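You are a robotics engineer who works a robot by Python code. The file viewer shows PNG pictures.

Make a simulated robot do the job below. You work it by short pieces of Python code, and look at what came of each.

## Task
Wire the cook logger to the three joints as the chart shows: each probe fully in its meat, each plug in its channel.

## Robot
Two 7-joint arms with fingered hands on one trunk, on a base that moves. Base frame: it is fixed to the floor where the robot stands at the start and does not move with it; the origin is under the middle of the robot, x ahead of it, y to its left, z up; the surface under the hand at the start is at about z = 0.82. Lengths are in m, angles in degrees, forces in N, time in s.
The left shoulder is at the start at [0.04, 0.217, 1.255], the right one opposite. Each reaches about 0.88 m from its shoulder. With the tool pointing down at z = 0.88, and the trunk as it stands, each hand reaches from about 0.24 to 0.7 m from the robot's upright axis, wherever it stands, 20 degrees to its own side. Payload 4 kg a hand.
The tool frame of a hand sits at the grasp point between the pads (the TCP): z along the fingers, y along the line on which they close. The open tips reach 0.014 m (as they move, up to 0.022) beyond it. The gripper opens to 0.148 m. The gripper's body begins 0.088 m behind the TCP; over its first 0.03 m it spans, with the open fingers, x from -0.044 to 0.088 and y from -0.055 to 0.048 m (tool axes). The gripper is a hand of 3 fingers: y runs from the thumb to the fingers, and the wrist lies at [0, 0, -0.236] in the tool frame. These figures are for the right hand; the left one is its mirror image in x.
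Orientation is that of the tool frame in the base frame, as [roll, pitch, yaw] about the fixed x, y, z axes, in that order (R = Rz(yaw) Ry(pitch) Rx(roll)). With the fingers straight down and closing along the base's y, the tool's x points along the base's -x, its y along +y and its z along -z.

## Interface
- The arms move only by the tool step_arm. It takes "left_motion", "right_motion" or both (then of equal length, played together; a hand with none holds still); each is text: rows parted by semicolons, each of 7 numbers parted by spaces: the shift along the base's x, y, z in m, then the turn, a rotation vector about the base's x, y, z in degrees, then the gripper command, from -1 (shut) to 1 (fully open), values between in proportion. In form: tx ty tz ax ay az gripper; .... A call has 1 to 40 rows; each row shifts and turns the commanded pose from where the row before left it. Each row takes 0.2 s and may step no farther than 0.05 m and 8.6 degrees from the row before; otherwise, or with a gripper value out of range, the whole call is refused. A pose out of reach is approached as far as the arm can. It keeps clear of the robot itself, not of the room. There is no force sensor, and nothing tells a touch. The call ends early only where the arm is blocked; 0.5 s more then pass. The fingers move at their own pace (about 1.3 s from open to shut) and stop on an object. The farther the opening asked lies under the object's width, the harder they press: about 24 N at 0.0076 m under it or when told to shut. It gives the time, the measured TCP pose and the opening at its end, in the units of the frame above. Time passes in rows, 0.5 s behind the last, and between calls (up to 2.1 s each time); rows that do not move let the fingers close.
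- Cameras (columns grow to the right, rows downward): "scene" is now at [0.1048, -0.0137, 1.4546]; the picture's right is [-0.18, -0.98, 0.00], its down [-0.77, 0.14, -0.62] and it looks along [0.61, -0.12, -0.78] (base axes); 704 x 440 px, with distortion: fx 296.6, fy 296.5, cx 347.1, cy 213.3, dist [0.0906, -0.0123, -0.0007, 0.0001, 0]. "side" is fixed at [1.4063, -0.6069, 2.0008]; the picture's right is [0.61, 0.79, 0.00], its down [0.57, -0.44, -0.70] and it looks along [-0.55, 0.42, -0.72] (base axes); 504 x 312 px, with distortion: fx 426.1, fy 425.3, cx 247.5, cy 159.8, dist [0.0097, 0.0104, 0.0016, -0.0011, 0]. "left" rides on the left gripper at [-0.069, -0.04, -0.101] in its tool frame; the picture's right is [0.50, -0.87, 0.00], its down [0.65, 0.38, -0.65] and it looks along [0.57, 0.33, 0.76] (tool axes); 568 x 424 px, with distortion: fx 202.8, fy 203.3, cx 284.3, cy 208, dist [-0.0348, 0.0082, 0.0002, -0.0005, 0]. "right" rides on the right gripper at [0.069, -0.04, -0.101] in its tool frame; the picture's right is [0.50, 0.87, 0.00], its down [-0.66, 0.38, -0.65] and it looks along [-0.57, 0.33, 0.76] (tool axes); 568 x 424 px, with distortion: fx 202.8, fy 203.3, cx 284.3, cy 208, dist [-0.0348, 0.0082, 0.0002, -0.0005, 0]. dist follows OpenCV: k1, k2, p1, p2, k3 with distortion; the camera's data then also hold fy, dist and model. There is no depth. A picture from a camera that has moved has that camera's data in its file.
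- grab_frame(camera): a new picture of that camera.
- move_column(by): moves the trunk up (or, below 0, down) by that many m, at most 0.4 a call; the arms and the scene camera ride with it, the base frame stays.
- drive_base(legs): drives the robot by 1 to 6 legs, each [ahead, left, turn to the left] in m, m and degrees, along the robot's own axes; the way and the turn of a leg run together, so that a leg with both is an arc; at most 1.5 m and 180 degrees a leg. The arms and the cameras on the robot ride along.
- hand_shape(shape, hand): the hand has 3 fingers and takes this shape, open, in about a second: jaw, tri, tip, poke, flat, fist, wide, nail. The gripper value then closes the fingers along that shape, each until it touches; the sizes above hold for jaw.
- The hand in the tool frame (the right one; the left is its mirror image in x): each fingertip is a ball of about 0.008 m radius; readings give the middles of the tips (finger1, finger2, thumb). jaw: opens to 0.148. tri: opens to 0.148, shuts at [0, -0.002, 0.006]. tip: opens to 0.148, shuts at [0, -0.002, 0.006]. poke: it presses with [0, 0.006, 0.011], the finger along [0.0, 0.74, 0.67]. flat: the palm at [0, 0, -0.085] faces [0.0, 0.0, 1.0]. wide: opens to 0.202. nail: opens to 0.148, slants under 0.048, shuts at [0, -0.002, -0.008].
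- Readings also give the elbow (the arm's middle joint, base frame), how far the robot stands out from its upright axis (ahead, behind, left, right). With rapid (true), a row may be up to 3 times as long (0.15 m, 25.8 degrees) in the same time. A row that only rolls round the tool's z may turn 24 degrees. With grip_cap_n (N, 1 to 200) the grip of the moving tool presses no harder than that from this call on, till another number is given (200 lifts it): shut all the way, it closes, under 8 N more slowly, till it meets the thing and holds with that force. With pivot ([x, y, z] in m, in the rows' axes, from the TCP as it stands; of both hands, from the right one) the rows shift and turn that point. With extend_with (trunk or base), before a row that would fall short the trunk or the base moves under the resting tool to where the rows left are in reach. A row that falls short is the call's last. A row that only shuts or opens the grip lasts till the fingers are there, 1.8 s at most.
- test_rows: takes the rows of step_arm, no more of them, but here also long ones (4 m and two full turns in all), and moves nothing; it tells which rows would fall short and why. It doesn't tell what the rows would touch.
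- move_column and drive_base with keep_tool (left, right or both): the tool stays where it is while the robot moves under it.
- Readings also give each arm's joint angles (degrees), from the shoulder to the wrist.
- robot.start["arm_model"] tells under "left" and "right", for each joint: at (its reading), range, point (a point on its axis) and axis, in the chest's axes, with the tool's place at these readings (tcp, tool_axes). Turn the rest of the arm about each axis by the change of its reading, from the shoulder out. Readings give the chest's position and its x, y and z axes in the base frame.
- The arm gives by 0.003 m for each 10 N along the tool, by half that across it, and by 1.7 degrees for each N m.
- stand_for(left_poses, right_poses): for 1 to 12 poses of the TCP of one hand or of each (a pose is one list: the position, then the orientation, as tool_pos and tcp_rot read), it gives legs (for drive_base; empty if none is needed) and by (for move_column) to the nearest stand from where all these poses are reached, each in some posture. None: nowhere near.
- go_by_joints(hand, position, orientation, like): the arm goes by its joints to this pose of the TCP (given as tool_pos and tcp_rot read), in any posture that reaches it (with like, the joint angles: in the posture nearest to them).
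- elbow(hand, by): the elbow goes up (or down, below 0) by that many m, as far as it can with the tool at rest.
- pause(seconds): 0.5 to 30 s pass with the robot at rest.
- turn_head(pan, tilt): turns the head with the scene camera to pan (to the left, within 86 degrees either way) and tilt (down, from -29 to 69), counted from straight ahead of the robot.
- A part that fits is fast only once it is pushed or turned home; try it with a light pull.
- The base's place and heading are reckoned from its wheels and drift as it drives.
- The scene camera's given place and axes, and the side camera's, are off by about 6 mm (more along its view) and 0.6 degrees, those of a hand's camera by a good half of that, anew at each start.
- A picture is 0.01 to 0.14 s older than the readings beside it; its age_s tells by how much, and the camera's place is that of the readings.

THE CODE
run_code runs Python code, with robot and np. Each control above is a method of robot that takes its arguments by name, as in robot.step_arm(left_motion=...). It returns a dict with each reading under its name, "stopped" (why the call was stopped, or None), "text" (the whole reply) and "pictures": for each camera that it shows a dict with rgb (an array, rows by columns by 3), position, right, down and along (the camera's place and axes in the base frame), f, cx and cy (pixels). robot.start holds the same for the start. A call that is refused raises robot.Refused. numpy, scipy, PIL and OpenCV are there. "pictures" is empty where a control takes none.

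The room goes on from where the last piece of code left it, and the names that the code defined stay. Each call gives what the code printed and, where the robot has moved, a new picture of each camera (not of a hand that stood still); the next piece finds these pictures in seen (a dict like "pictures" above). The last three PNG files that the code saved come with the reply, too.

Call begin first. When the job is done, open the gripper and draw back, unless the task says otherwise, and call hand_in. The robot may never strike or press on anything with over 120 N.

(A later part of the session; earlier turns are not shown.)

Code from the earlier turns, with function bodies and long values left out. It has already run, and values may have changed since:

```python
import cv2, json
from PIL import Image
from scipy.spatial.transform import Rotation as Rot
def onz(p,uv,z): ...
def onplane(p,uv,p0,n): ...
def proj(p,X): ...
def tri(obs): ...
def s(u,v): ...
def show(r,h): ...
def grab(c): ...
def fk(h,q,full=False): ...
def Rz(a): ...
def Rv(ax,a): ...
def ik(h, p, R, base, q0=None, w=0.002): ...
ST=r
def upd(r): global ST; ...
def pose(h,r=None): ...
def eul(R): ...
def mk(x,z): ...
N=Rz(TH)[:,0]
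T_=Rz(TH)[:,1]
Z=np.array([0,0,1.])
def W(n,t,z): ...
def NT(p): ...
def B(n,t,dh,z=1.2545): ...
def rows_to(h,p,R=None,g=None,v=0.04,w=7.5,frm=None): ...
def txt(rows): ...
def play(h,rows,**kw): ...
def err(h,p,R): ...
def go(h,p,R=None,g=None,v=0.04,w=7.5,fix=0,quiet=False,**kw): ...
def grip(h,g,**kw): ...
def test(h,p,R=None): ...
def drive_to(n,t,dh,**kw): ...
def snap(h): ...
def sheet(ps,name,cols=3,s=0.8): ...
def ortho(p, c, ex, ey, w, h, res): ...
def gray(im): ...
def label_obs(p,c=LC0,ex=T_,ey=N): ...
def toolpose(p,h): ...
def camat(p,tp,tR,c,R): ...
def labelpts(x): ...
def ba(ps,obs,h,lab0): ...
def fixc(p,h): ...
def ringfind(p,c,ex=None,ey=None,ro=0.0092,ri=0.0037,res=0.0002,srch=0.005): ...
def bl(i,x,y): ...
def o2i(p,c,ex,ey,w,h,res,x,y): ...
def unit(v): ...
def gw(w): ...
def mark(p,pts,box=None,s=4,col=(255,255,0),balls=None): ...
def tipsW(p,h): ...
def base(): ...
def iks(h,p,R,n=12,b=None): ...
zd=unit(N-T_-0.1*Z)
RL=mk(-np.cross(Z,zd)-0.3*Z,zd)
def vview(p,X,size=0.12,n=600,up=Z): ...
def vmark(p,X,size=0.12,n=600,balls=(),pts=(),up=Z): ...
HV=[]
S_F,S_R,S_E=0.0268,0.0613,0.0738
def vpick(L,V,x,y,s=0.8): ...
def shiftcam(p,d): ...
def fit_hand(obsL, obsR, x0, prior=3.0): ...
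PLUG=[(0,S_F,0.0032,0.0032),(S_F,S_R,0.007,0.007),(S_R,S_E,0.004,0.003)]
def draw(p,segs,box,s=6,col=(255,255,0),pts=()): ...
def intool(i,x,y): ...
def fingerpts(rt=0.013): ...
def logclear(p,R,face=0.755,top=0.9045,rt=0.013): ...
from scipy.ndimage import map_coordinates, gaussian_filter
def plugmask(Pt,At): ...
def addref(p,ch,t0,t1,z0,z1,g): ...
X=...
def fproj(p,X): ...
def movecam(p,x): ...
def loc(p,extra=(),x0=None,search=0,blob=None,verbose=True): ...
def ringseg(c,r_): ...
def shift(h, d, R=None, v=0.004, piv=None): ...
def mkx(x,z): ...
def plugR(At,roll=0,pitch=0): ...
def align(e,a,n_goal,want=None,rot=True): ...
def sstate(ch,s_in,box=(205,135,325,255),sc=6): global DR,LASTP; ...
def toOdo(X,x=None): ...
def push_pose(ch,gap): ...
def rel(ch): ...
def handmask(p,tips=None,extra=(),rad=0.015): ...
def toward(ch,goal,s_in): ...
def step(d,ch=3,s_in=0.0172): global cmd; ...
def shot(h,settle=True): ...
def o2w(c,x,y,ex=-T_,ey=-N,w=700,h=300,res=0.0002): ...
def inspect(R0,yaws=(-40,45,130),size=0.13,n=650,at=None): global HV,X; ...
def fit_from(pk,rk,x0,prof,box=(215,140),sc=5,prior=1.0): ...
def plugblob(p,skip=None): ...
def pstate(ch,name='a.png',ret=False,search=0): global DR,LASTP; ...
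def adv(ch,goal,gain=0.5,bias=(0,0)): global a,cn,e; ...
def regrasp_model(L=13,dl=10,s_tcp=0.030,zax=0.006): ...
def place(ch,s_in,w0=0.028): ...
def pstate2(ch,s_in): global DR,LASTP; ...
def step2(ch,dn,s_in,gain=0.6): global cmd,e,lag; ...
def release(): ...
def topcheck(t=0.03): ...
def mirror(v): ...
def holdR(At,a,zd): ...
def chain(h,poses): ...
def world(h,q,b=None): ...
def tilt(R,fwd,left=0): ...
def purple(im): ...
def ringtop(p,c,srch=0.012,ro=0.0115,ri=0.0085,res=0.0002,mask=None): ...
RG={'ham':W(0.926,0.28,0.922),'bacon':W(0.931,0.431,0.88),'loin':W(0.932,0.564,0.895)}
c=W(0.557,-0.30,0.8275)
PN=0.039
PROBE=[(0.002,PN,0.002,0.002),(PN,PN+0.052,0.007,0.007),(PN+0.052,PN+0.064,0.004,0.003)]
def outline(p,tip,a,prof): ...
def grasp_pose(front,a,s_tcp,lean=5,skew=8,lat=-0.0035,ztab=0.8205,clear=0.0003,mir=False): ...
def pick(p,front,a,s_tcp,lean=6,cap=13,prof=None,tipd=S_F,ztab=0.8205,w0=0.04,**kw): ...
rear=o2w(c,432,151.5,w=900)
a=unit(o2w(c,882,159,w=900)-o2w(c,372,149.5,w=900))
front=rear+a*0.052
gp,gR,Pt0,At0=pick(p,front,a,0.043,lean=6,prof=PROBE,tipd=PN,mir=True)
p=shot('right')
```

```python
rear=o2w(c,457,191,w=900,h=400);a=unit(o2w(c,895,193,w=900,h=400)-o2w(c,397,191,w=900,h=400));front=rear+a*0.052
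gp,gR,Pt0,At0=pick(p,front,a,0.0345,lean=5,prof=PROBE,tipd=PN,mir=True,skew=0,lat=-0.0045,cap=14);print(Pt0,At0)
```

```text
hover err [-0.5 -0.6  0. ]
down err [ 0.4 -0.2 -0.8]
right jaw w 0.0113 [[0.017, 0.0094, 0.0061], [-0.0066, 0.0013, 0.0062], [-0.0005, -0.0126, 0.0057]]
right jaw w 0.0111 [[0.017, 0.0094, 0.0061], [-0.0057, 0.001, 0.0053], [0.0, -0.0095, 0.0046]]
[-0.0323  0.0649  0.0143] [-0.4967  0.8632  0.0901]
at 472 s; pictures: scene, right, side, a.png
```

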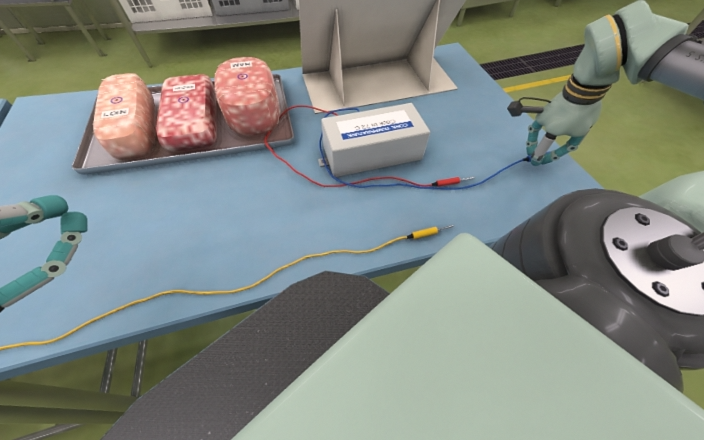

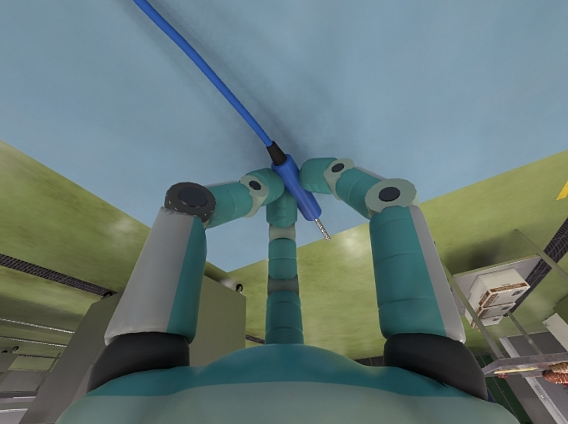

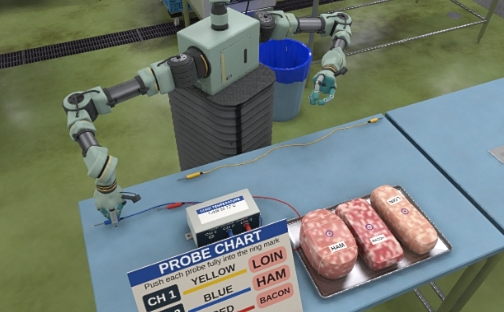

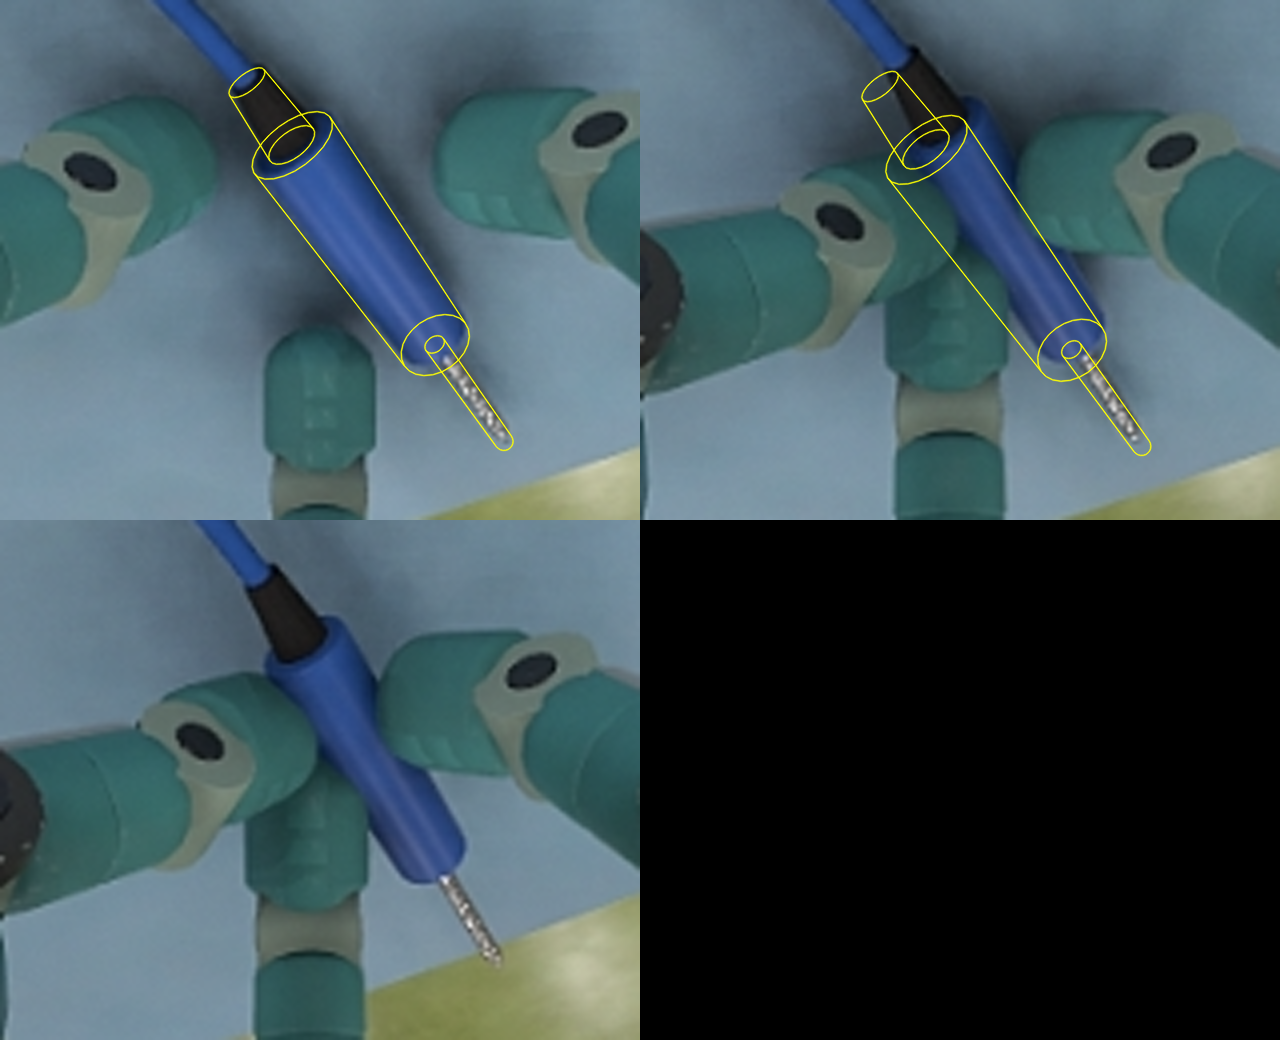

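```python
At=At0.copy();Pt=Pt0.copy()
Rin=holdR(At,-Z,Rz(45)@N)
wp=[(W(0.56,-0.24,0.98),gR),(W(0.60,0.05,1.03),Rz(-45)@gR),(W(0.70,0.28,1.03),holdR(At,-Z,Rz(70)@N))]
t=chain('right',wp+[(W(0.80,0.27,1.03),Rin),(W(0.92,0.28,1.02),Rin),(W(0.92,0.28,0.96),Rin)])
if t.startswith('every'):
    pl_,Rl_=pose('left');go('left',pl_+W(-0.02,0.08,0.0),Rl_)
    r=upd(robot.turn_head(pan=-15,tilt=50))
    for p_,R_ in wp: go('right',p_,R_,v=0.025,w=5)
    Image.fromarray(mark(shot('right'),[],(225,130,365,270),5)).save('a.png')
```

```text
[2, 5, 9, 11, 13, 14] every row is in reach
left at NT [0.4484 0.5539 1.0481] err mm [-1.3 -2.6 -1.1] deg [-0.   0.1 -0. ] w 0.0069 q [48.3, 71.4, -53.6, 121.9, -36.4, 28.7, -97.4]
right at NT [ 0.5585 -0.2388  0.9795] err mm [ 1.5 -1.2  0.5] deg [ 0.1 -0.1  0.2] w 0.0111 q [88.1, 108.1, -74.3, 109.8, -138.5, 133.0, -142.5]
right at NT [0.6012 0.0494 1.0279] err mm [-1.2  0.6  2.1] deg [ 0.1  0.2 -0.1] w 0.011 q [97.8, 67.4, -75.0, 115.5, -135.3, 148.3, -58.8]
right at NT [0.7014 0.2792 1.0316] err mm [-1.4  0.8 -1.6] deg [-0.2  0.1  0. ] w 0.0115 q [37.8, 61.9, -38.5, 116.2, -102.9, 19.7, -45.6]
at 486 s; pictures: scene, right, left, side, a.png
```

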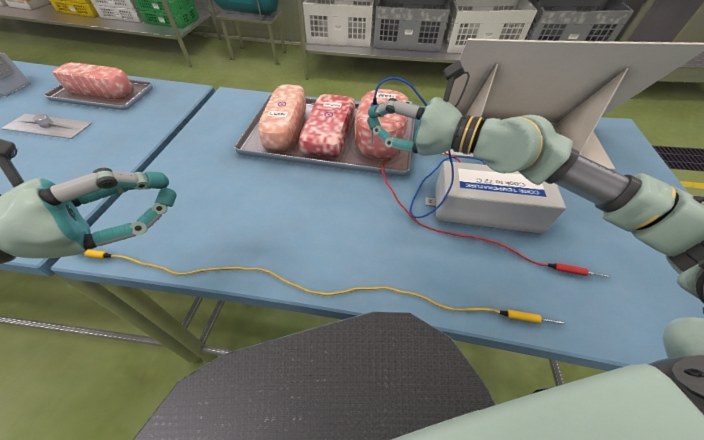

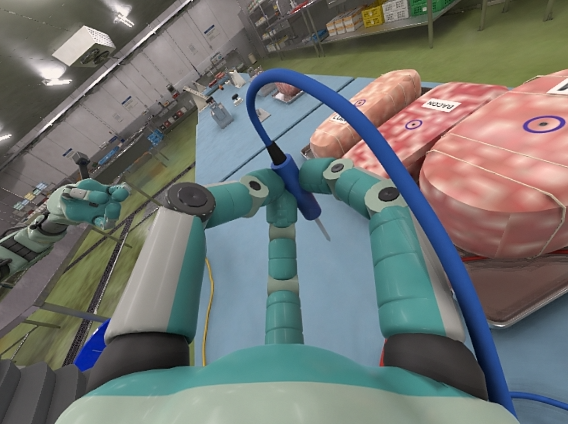

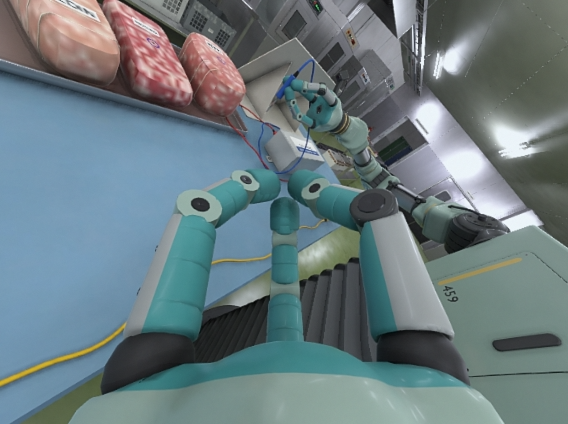

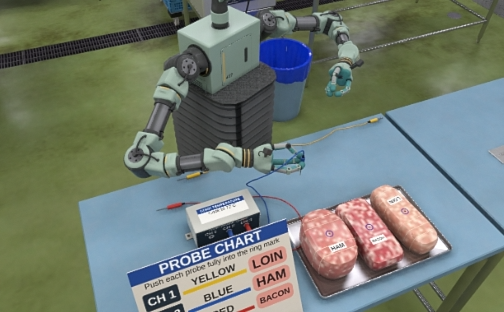

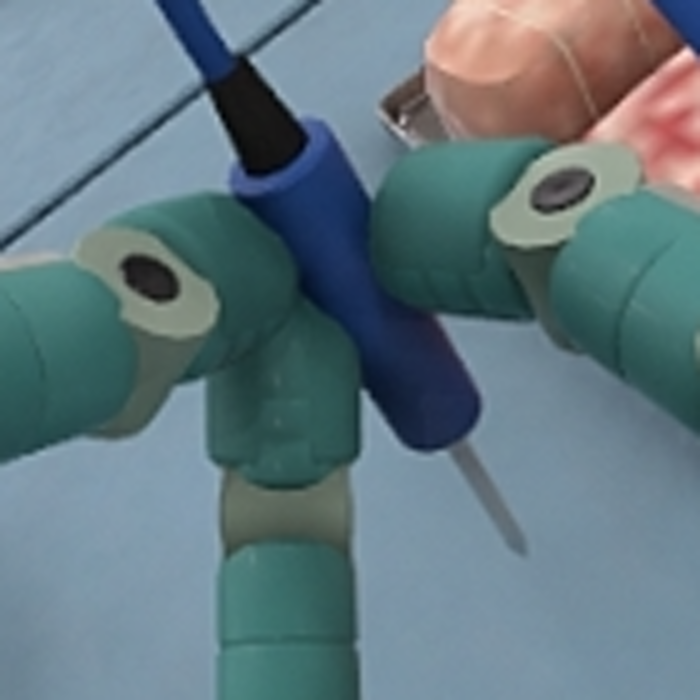

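```python
def inspect2(p0,Rs,size=0.15,n=650):
    global HV,X
    go('right',p0,Rs[0],v=0.02,w=5);X=p0-Z*0.02
    pL=X-RL@np.array([-0.025,-0.015,0.085])
    go('left',pL-0.07*zd+[0,0,0.0],RL,g=-0.9,quiet=True);go('left',pL,RL,v=0.02)
    HV=[];ims=[]
    for R in Rs:
        go('right',p0,R,w=5,quiet=True)
        L=shot('left');Rr=shot('right',False);im,V=vmark(L,X,size,n);HV.append((L,Rr,V));ims.append(im)
    ims.append(mark(Rr,[],(225,135,355,265),5));ims.append(cv2.resize(L['rgb'][0:300,130:430],(650,650)));show(ST,'right')
    go('left',pL-0.15*zd+[0,0,0.06],RL,quiet=True)
    sheet(ims,'a.png',2,1)
inspect2(W(0.70,0.30,1.02),[holdR(At,-Z,Rz(90)@N),holdR(At,-Z,Rz(55)@N)])
```

```text
right at NT [0.698  0.2982 1.0203] err mm [ 2.   1.8 -0.3] deg [ 0.3 -0.2  0.1] w 0.0115 q [42.2, 52.8, -34.9, 97.2, -65.2, 49.6, -103.0]
left at NT [0.6269 0.3458 0.9862] err mm [-1.8  1.4 -1.7] deg [-0.1 -0.1  0.1] w 0.0069 q [76.8, 30.2, -97.3, 106.9, -43.8, -12.0, -71.2]
right jaw w 0.0114 [[0.017, 0.0076, 0.006], [-0.0057, 0.001, 0.0053], [0.0, -0.0095, 0.0046]]
at 498 s; pictures: scene, right, left, side, a.png
```

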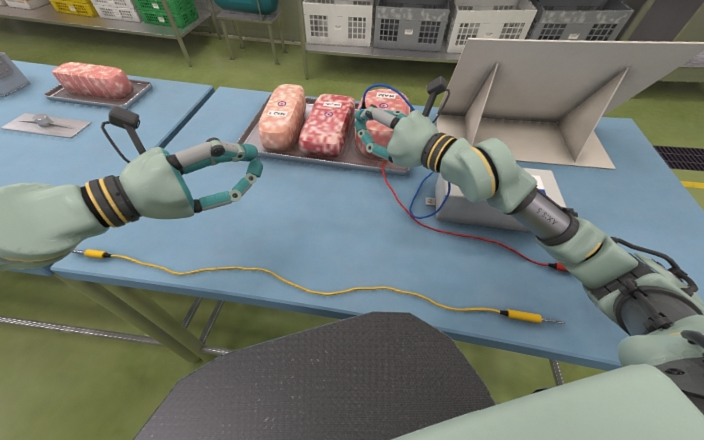

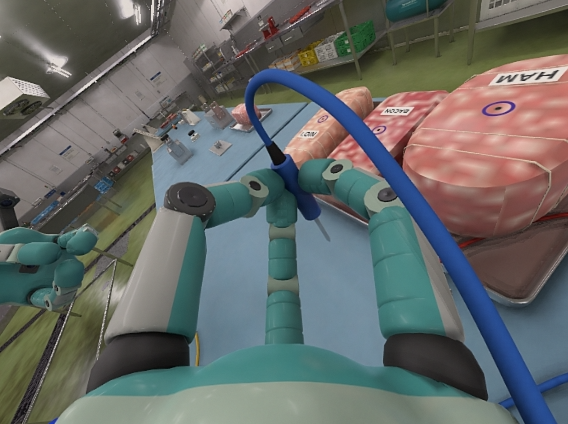

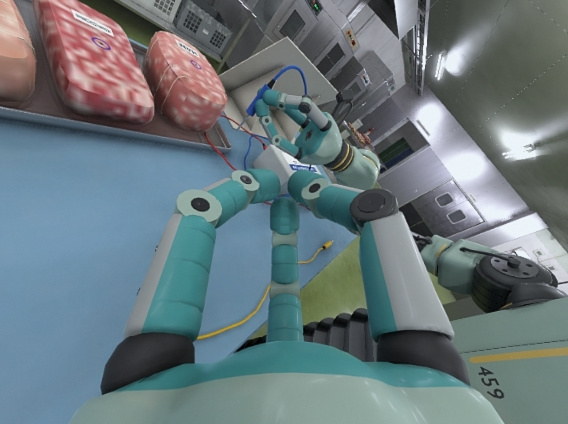

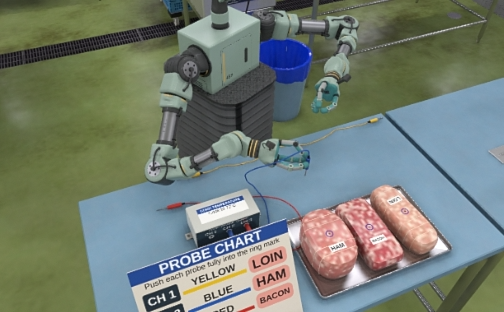

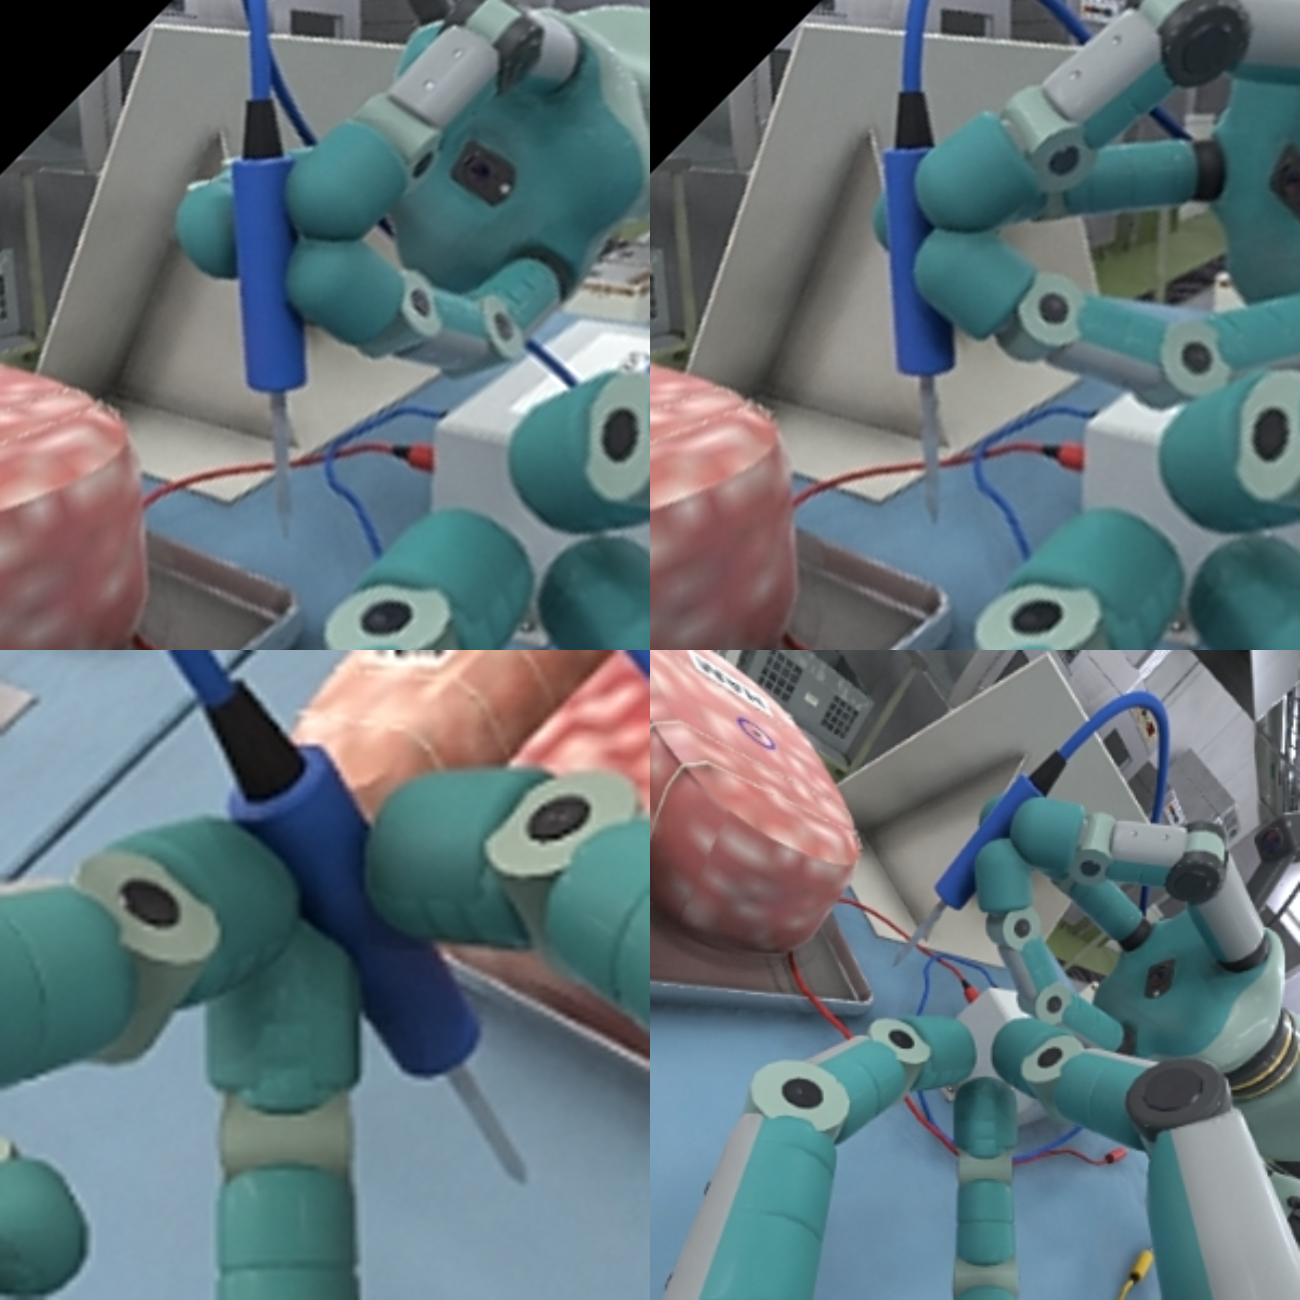

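```python
def fit_from(pk,rk,x0,prof,box=(215,140),sc=5,prior=1.0):
    oL=[(HV[i][0],HV[i][1],s_,vpick(HV[i][0],HV[i][2],x,y,1.0)) for i in pk for s_,x,y in pk[i]]
    Rr=HV[-1][1];oR=[(Rr,s_,np.array([box[0]+(x+.5)/sc-.5,box[1]+(y+.5)/sc-.5])) for s_,x,y in rk]
    Pt,At,dl=fit_hand(oL,oR,list(x0)+[0,0,0],prior);ims=[]
    for L,Rr,V in HV:
        L=shiftcam(L,L['tR']@dl*1e-3);uv=proj(L,X).astype(int)
        ims.append(cv2.resize(draw(L,outline(L,Rr['tp']+Rr['tR']@Pt,Rr['tR']@At,prof),(uv[0]-85,uv[1]-85,uv[0]+85,uv[1]+85),4),(650,650)))
    ims.append(draw(Rr,outline(Rr,Rr['tp']+Rr['tR']@Pt,Rr['tR']@At,prof),(box[0],box[1],box[0]+130,box[1]+130),5))
    sheet(ims,'a.png',2,1);return Pt,At
H0,H1,H2=PN,PN+0.052,PN+0.064
Pt,At=fit_from({0:[(0,284,540),(H0,277,385),(H1,262,160),(H2,259,101)],1:[(0,285,524),(H0,275,369),(H1,263,150),(H2,262,93)]},[(0,526,533),(H1,277,135),(H2,223,48)],[-32,65,14,1.7,0.2],PROBE,box=(225,135));print(Pt,At)
```

```text
x [-32.3552  64.1925  14.9148   1.5947   0.1234   0.884    0.2018  -1.0789] sd [0.2617 0.2627 0.3743 0.0111 0.0081 0.284  0.4137 0.6607] res [ 0.9  0.2 -1.1  0.3  0.3 -1.7  1.1 -0.1  0.  -0.5  0.1  0.  -1.4 -0.5  1.1  1.6 -0.1  0.8 -0.5  0.2  0.5 -0.7 -1.6  0.6  1.1]
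[-0.0324  0.0642  0.0149] [-0.5301  0.8454  0.0654]
at 498 s; pictures: a.png
```

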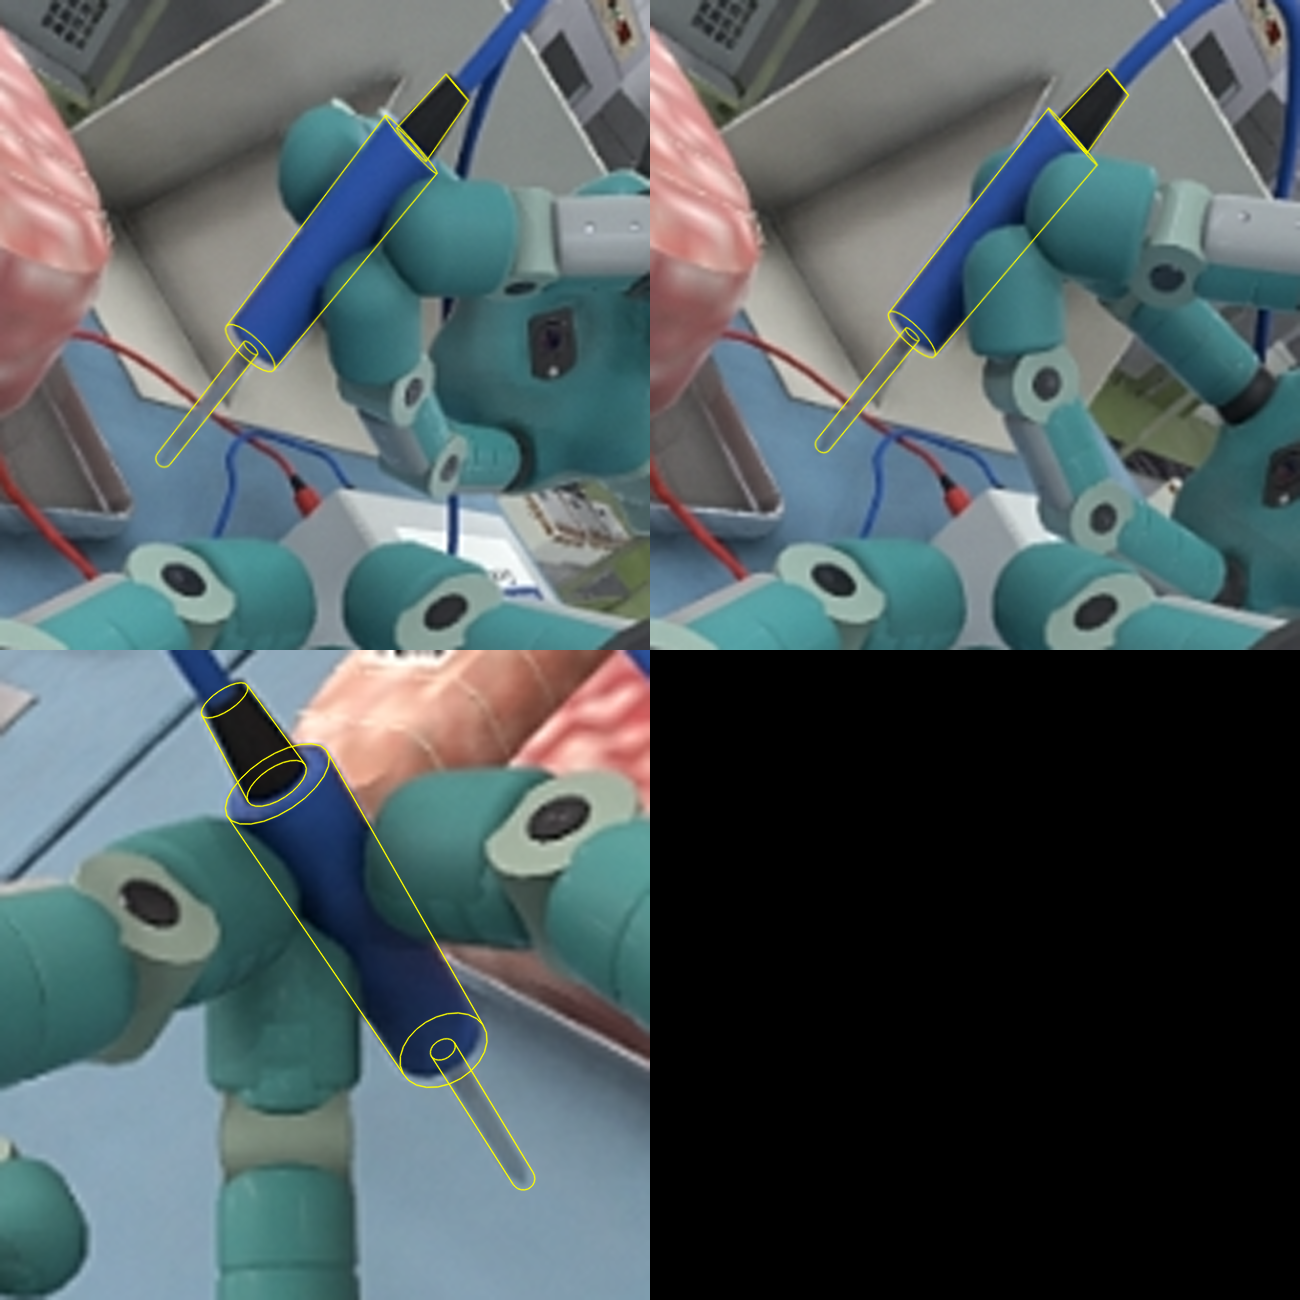

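```python
def probemask(p,tip,a,prof=PROBE):
    m=np.zeros(p['rgb'].shape[:2],np.uint8)
    for s_ in np.arange(0,0.105,0.0015):
        Y=tip-a*s_;cv2.circle(m,tuple((16*proj(p,Y)).round().astype(int).tolist()),int(16*(203*(0.002 if s_<PN+0.002 else 0.007)/((Y-p['position'])@p['along'])+1.2)),1,-1,8,4)
    return m
def ringloc(p,c,m,srch=0.008):
    # masked fit of the purple ring on the level plane through c
    th=np.linspace(0,2*np.pi,72,endpoint=False);U=np.c_[np.cos(th),np.sin(th),0*th]
    im=p['rgb'].astype('f4');g=gaussian_filter(im[...,0]/(im[...,2]+20),0.4)
    def score(d,rmid=0.0107):
        o=[]
        for r_ in (rmid,rmid-0.003,rmid+0.003):
            uv=fproj(p,c+d+U*r_);k=uv.round().astype(int).clip(0,[567,423]);o.append((map_coordinates(g,[uv[:,1],uv[:,0]],order=1),m[k[:,1],k[:,0]]==0))
        ok=o[0][1]&o[1][1]&o[2][1]
        return (((o[1][0]+o[2][0])/2-o[0][0])[ok].sum()/max(ok.sum(),20)),ok.sum()
    best=np.zeros(3)
    for st,rg in ((0.001,srch),(0.0002,0.001)):
        gs=np.arange(-rg,rg+1e-6,st);best=max(([score(best+[x_,y_,0])[0],x_,y_] for x_ in gs for y_ in gs))[1:]+[0]+best
    return c+best,score(best)
def circ(c,r_): return [c+r_*np.array([np.cos(t),np.sin(t),0]) for t in np.linspace(0,2*np.pi,37)]
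def lowest(tp,tR): return min((tp+tR@x)[2] for x in fingerpts(0.012))-0.0095
def mstate(k_,depth=None,srch=0.008,box=(280,175,380,275),sc=5):
    global LASTP,RC
    p=shot('right',False);LASTP=p;tip=p['tp']+p['tR']@Pt;a=p['tR']@At
    m=handmask(p,rad=0.012)|(probemask(p,tip,a) if depth is None else probemask(p,RC-Z*depth,-Z))
    RC,sc_=ringloc(p,RG[k_] if RC is None else RC,m,srch);e=NT(tip-RC)*1000
    print('tip-hole',e.round(1),'dev',np.degrees([a@N,a@T_]).round(1),'ring',NT(RC),np.round(sc_,2),'knuckle',round(1000*(lowest(p['tp'],p['tR'])-RC[2]),1),'w',ST['right_width'])
    segs=(outline(p,tip,a,PROBE) if depth is None else outline(p,RC-Z*depth,-Z,PROBE))+[circ(RC,0.012),circ(RC,0.0025)]
    return e,a,[mark(p,[],box,sc),draw(p,segs,box,sc)]
RC=None
RI=holdR(At,-Z,Rz(45)@N);ph=RG['ham']+Z*0.012-RI@Pt
go('right',W(0.78,0.27,1.05),RI,v=0.02,w=5);print('elbow',NT(ST['right_elbow']))
go('right',ph+Z*0.03,RI,v=0.02);print('elbow',NT(ST['right_elbow']))
go('right',ph,RI,v=0.008)
e,a,ims=mstate('ham');sheet(ims,'a.png',2,1.3)
```

```text
right at NT [0.7812 0.2673 1.0489] err mm [-1.2  2.7  1.1] deg [-0.2 -0.1 -0.1] w 0.0111 q [32.3, 44.1, -20.7, 117.4, -163.0, 47.7, -18.0]
elbow [ 0.4869 -0.1083  0.9299]
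right at NT [0.9129 0.2738 1.0367] err mm [-0.4 -0.8  1.2] deg [ 0.2 -0.1 -0.1] w 0.0111 q [50.6, 42.2, -35.0, 83.1, -132.2, 26.5, -36.7]
elbow [ 0.5414 -0.0674  0.9816]
right at NT [0.9125 0.2737 1.009 ] err mm [ 0.  -0.7 -1.1] deg [-0.1 -0.   0.2] w 0.0111 q [47.4, 41.4, -34.5, 81.9, -131.2, 22.5, -37.5]
tip-hole [ 0.1 -0.1 12.6] dev [0.  0.1] ring [0.9248 0.2768 0.9235] [ 0.71 63.  ] knuckle 36.5 w 0.0111
at 504 s; pictures: scene, right, side, a.png
```

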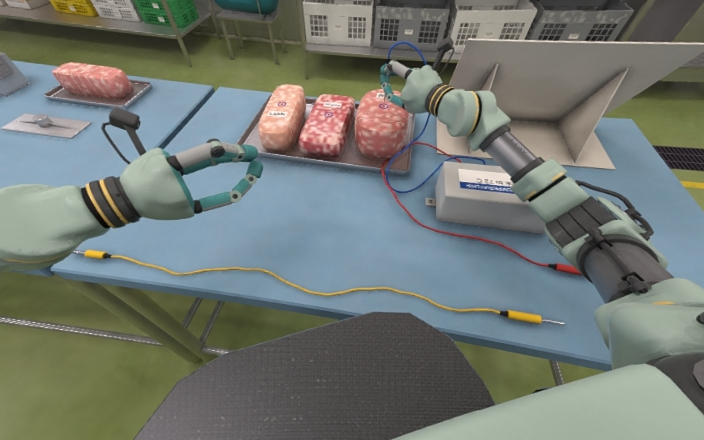

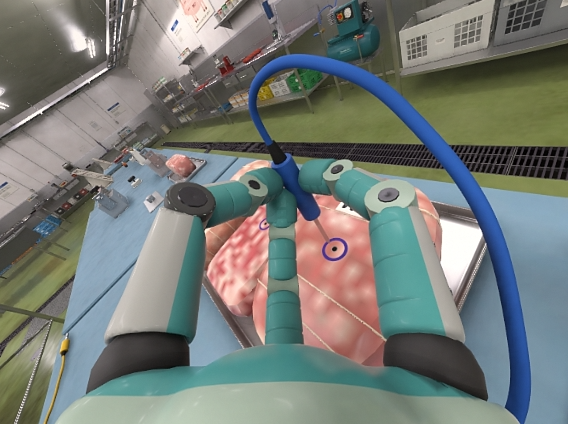

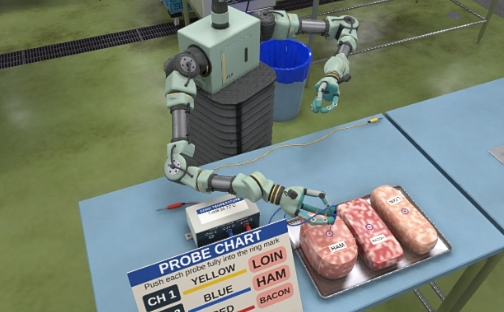

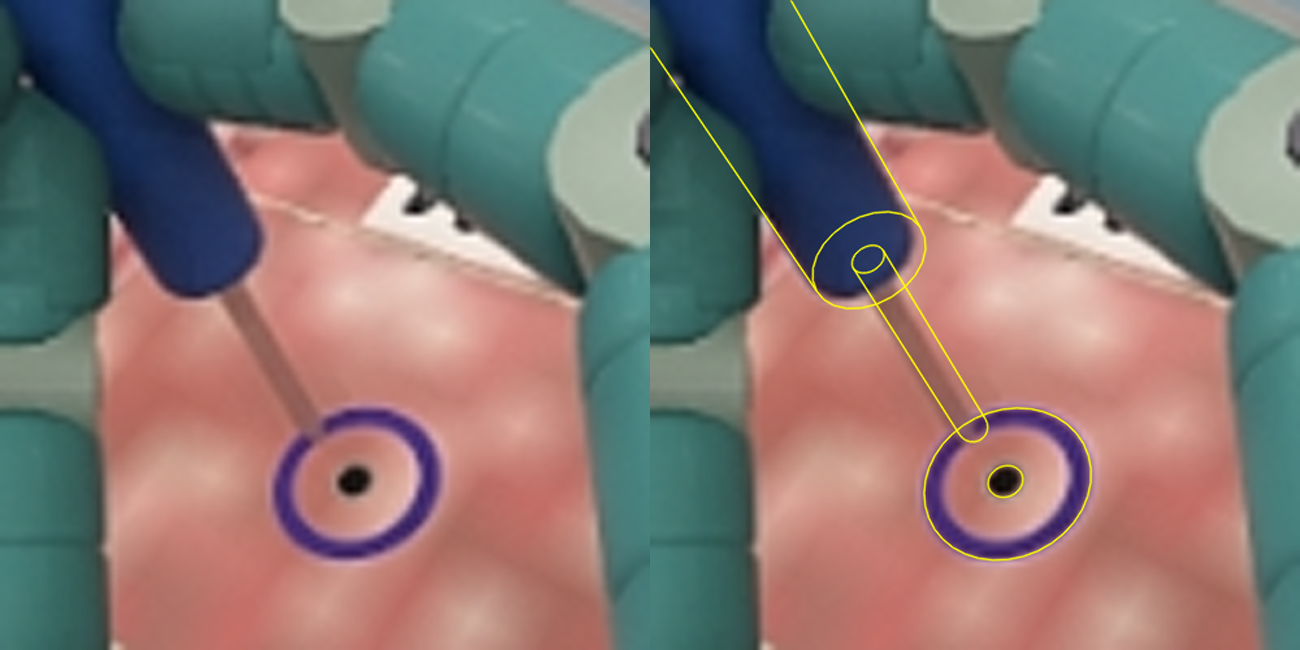

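```python
def nudge(p,du,dv,du_r=0,dv_r=0):
    # move the modelled tip (and the handle's rear) by so many pixels
    global Pt,At
    def mv(x,du,dv):
        Y=p['tp']+p['tR']@x;z=(Y-p['position'])@p['along'];return x+p['tR'].T@(p['right']*du+p['down']*dv)*z/p['f']
    rear=mv(Pt-At*H1,du_r,dv_r);Pt=mv(Pt,du,dv);At=unit(Pt-rear)
nudge(LASTP,-0.7,0.45,-0.2,0.1)
r=upd(robot.elbow(hand='right',by=0.04));print(NT(r['right_elbow']),r['right_joint angles'])
e,a,im=mstate('ham',srch=0.004);ims=im
def malign(e,a,zg,gain=1.0,rot=True):
    ax=np.cross(a,-Z);R=Rot.from_rotvec(ax).as_matrix() if rot and np.linalg.norm(ax)>0.006 else np.eye(3)
    p0,R0=pose('right');return shift('right',np.array([-gain*e[0],-gain*e[1],zg-e[2]])*1e-3,R,piv=p0+R0@Pt)
malign(e,a,3)
e,a,im=mstate('ham',srch=0.003);ims+=im
sheet(ims,'a.png',2,1.3)
```

```text
[ 0.5409 -0.0883  1.0029] [54.4, 47.0, -50.0, 82.0, -142.5, 14.4, -12.3]
tip-hole [-0.5 -0.  12.8] dev [-0.3  0.2] ring [0.9246 0.2768 0.9235] [ 0.71 61.  ] knuckle 36.7 w 0.0111
tip-hole [-0.   0.4  2.7] dev [ 0.2 -0.2] ring [0.9247 0.2764 0.9235] [ 0.72 60.  ] knuckle 26.1 w 0.0111
at 506 s; pictures: scene, right, side, a.png
```

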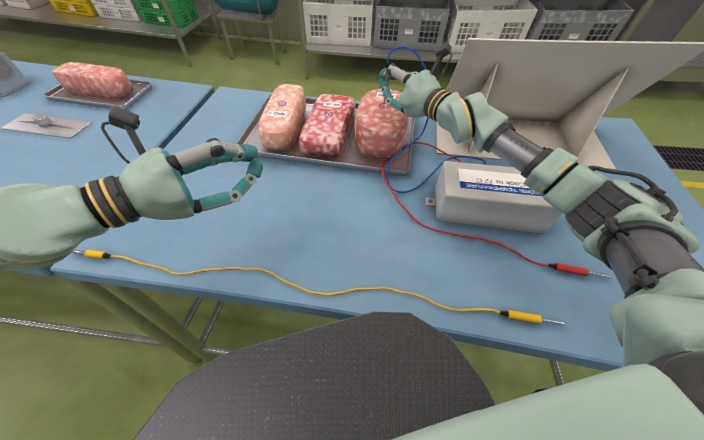

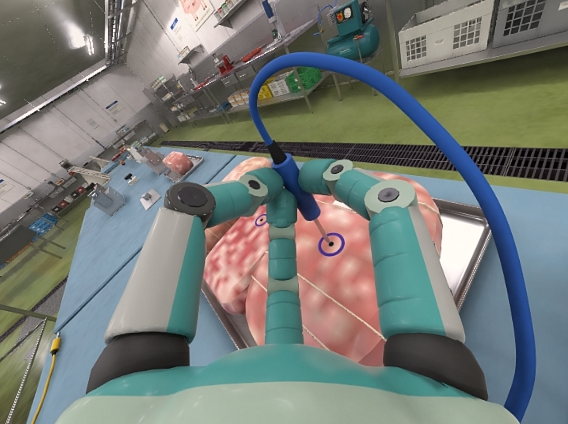

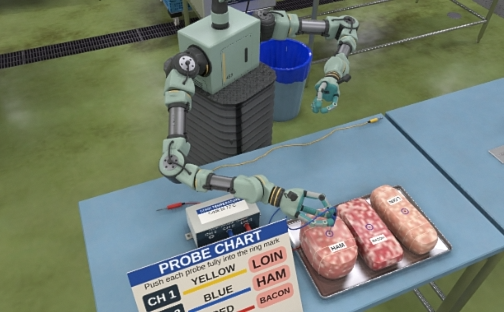

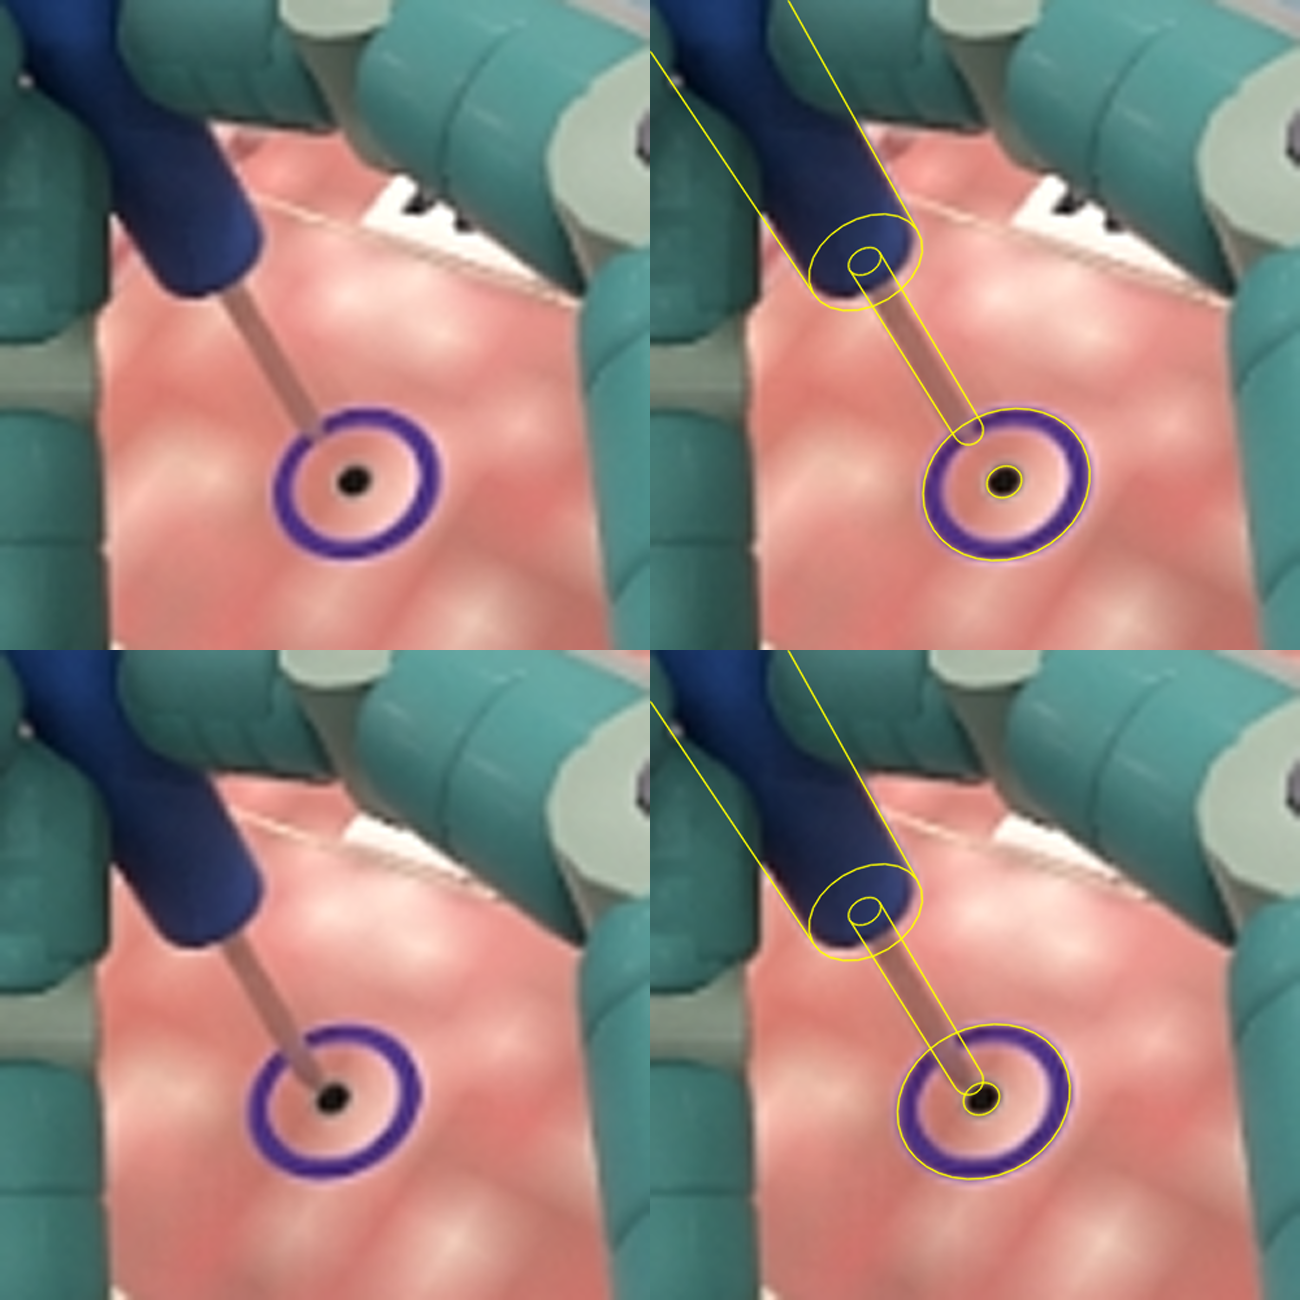

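```python
cz=e[2];ims=[]
def madv(k_,goal,gain=0.5,depth=None):
    global cz,e,a
    shift('right',np.array([-gain*e[0],-gain*e[1],goal-cz])*1e-3,v=0.002);cz=goal
    e,a,im=mstate(k_,depth,srch=0.002);print('    lag',round(e[2]-cz,1));return im[1]
for goal in (-2,-6,-11):
    ims.append(madv('ham',goal))
    if e[2]-cz>2:break
sheet(ims,'a.png',3,1)
```

```text
tip-hole [ 0.3 -0.3 -1.7] dev [ 0.3 -0.1] ring [0.9255 0.2766 0.9235] [ 0.73 59.  ] knuckle 21.7 w 0.0111
    lag 0.3
tip-hole [-0.5 -0.  -5.2] dev [ 0.2 -0.2] ring [0.9253 0.2765 0.9235] [ 0.74 57.  ] knuckle 18.2 w 0.0111
    lag 0.8
tip-hole [ -0.5   0.1 -10.2] dev [ 0.3 -0.2] ring [0.9246 0.2776 0.9235] [ 0.74 51.  ] knuckle 13.2 w 0.0111
    lag 0.8
at 509 s; pictures: scene, right, side, a.png
```

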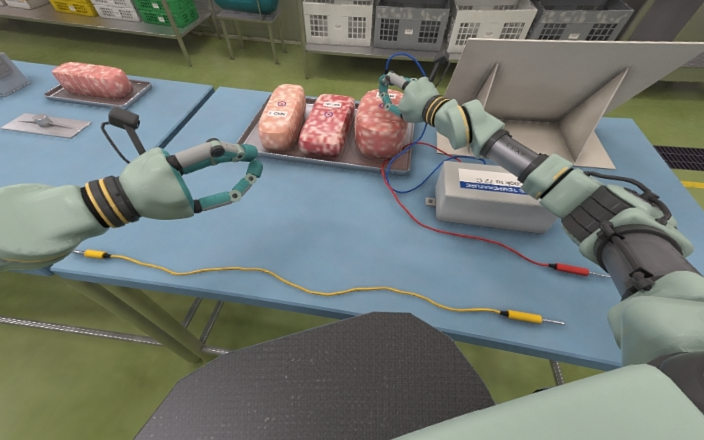

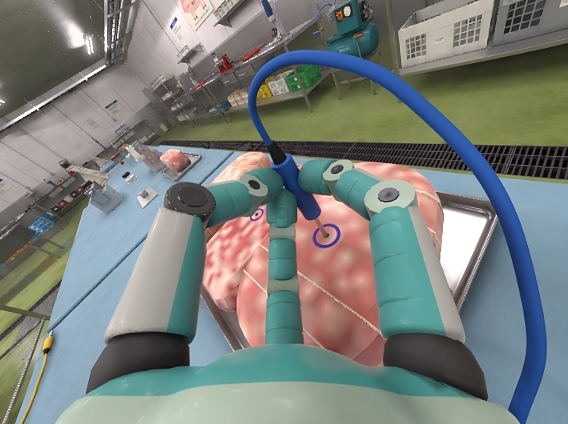

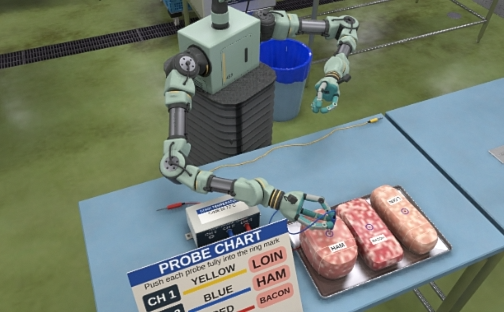

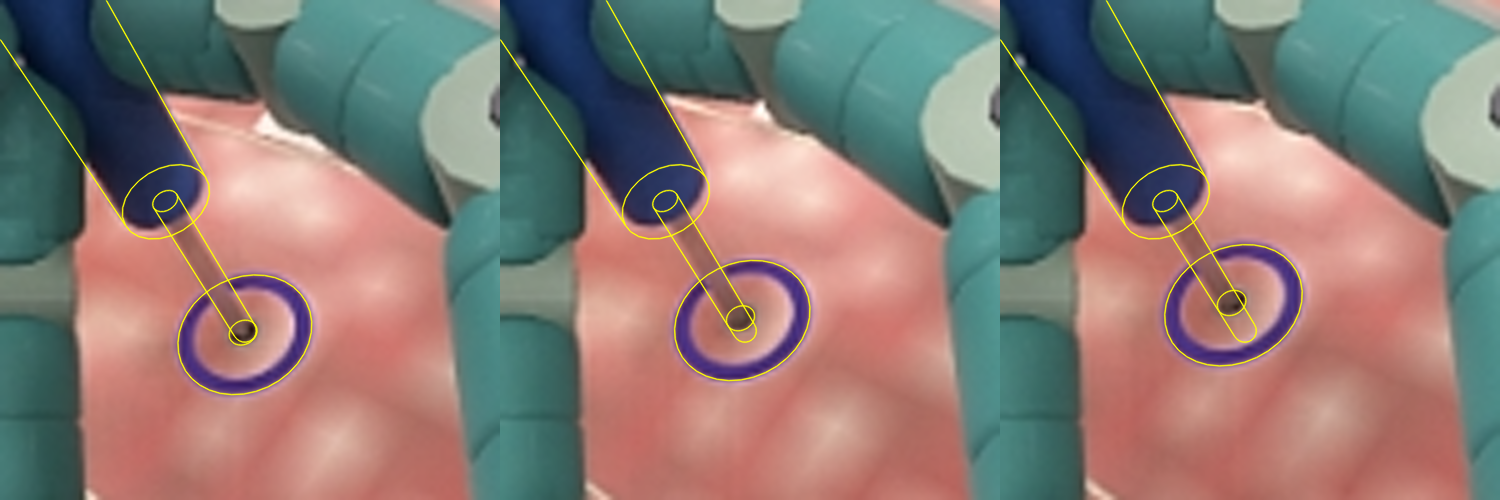

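```python
ims=[]
for goal in (-16,-20,-23):
    ims.append(madv('ham',goal))
    if e[2]-cz>3:break
print(NT(ST['right_elbow']))
sheet(ims,'a.png',3,1)
```

```text
tip-hole [  1.    0.1 -15. ] dev [ 0.4 -0.1] ring [0.9244 0.2767 0.9235] [ 0.73 49.  ] knuckle 8.3 w 0.011
    lag 1.0
tip-hole [  0.   -0.3 -20.2] dev [ 0.3 -0.1] ring [0.9244 0.2761 0.9235] [ 0.73 51.  ] knuckle 3.1 w 0.011
    lag -0.2
tip-hole [  0.4   0.2 -22.5] dev [ 0.3 -0.1] ring [0.9245 0.2755 0.9235] [ 0.73 49.  ] knuckle 0.9 w 0.011
    lag 0.5
[ 0.5356 -0.0822  0.9817]
at 512 s; pictures: scene, right, side, a.png
```

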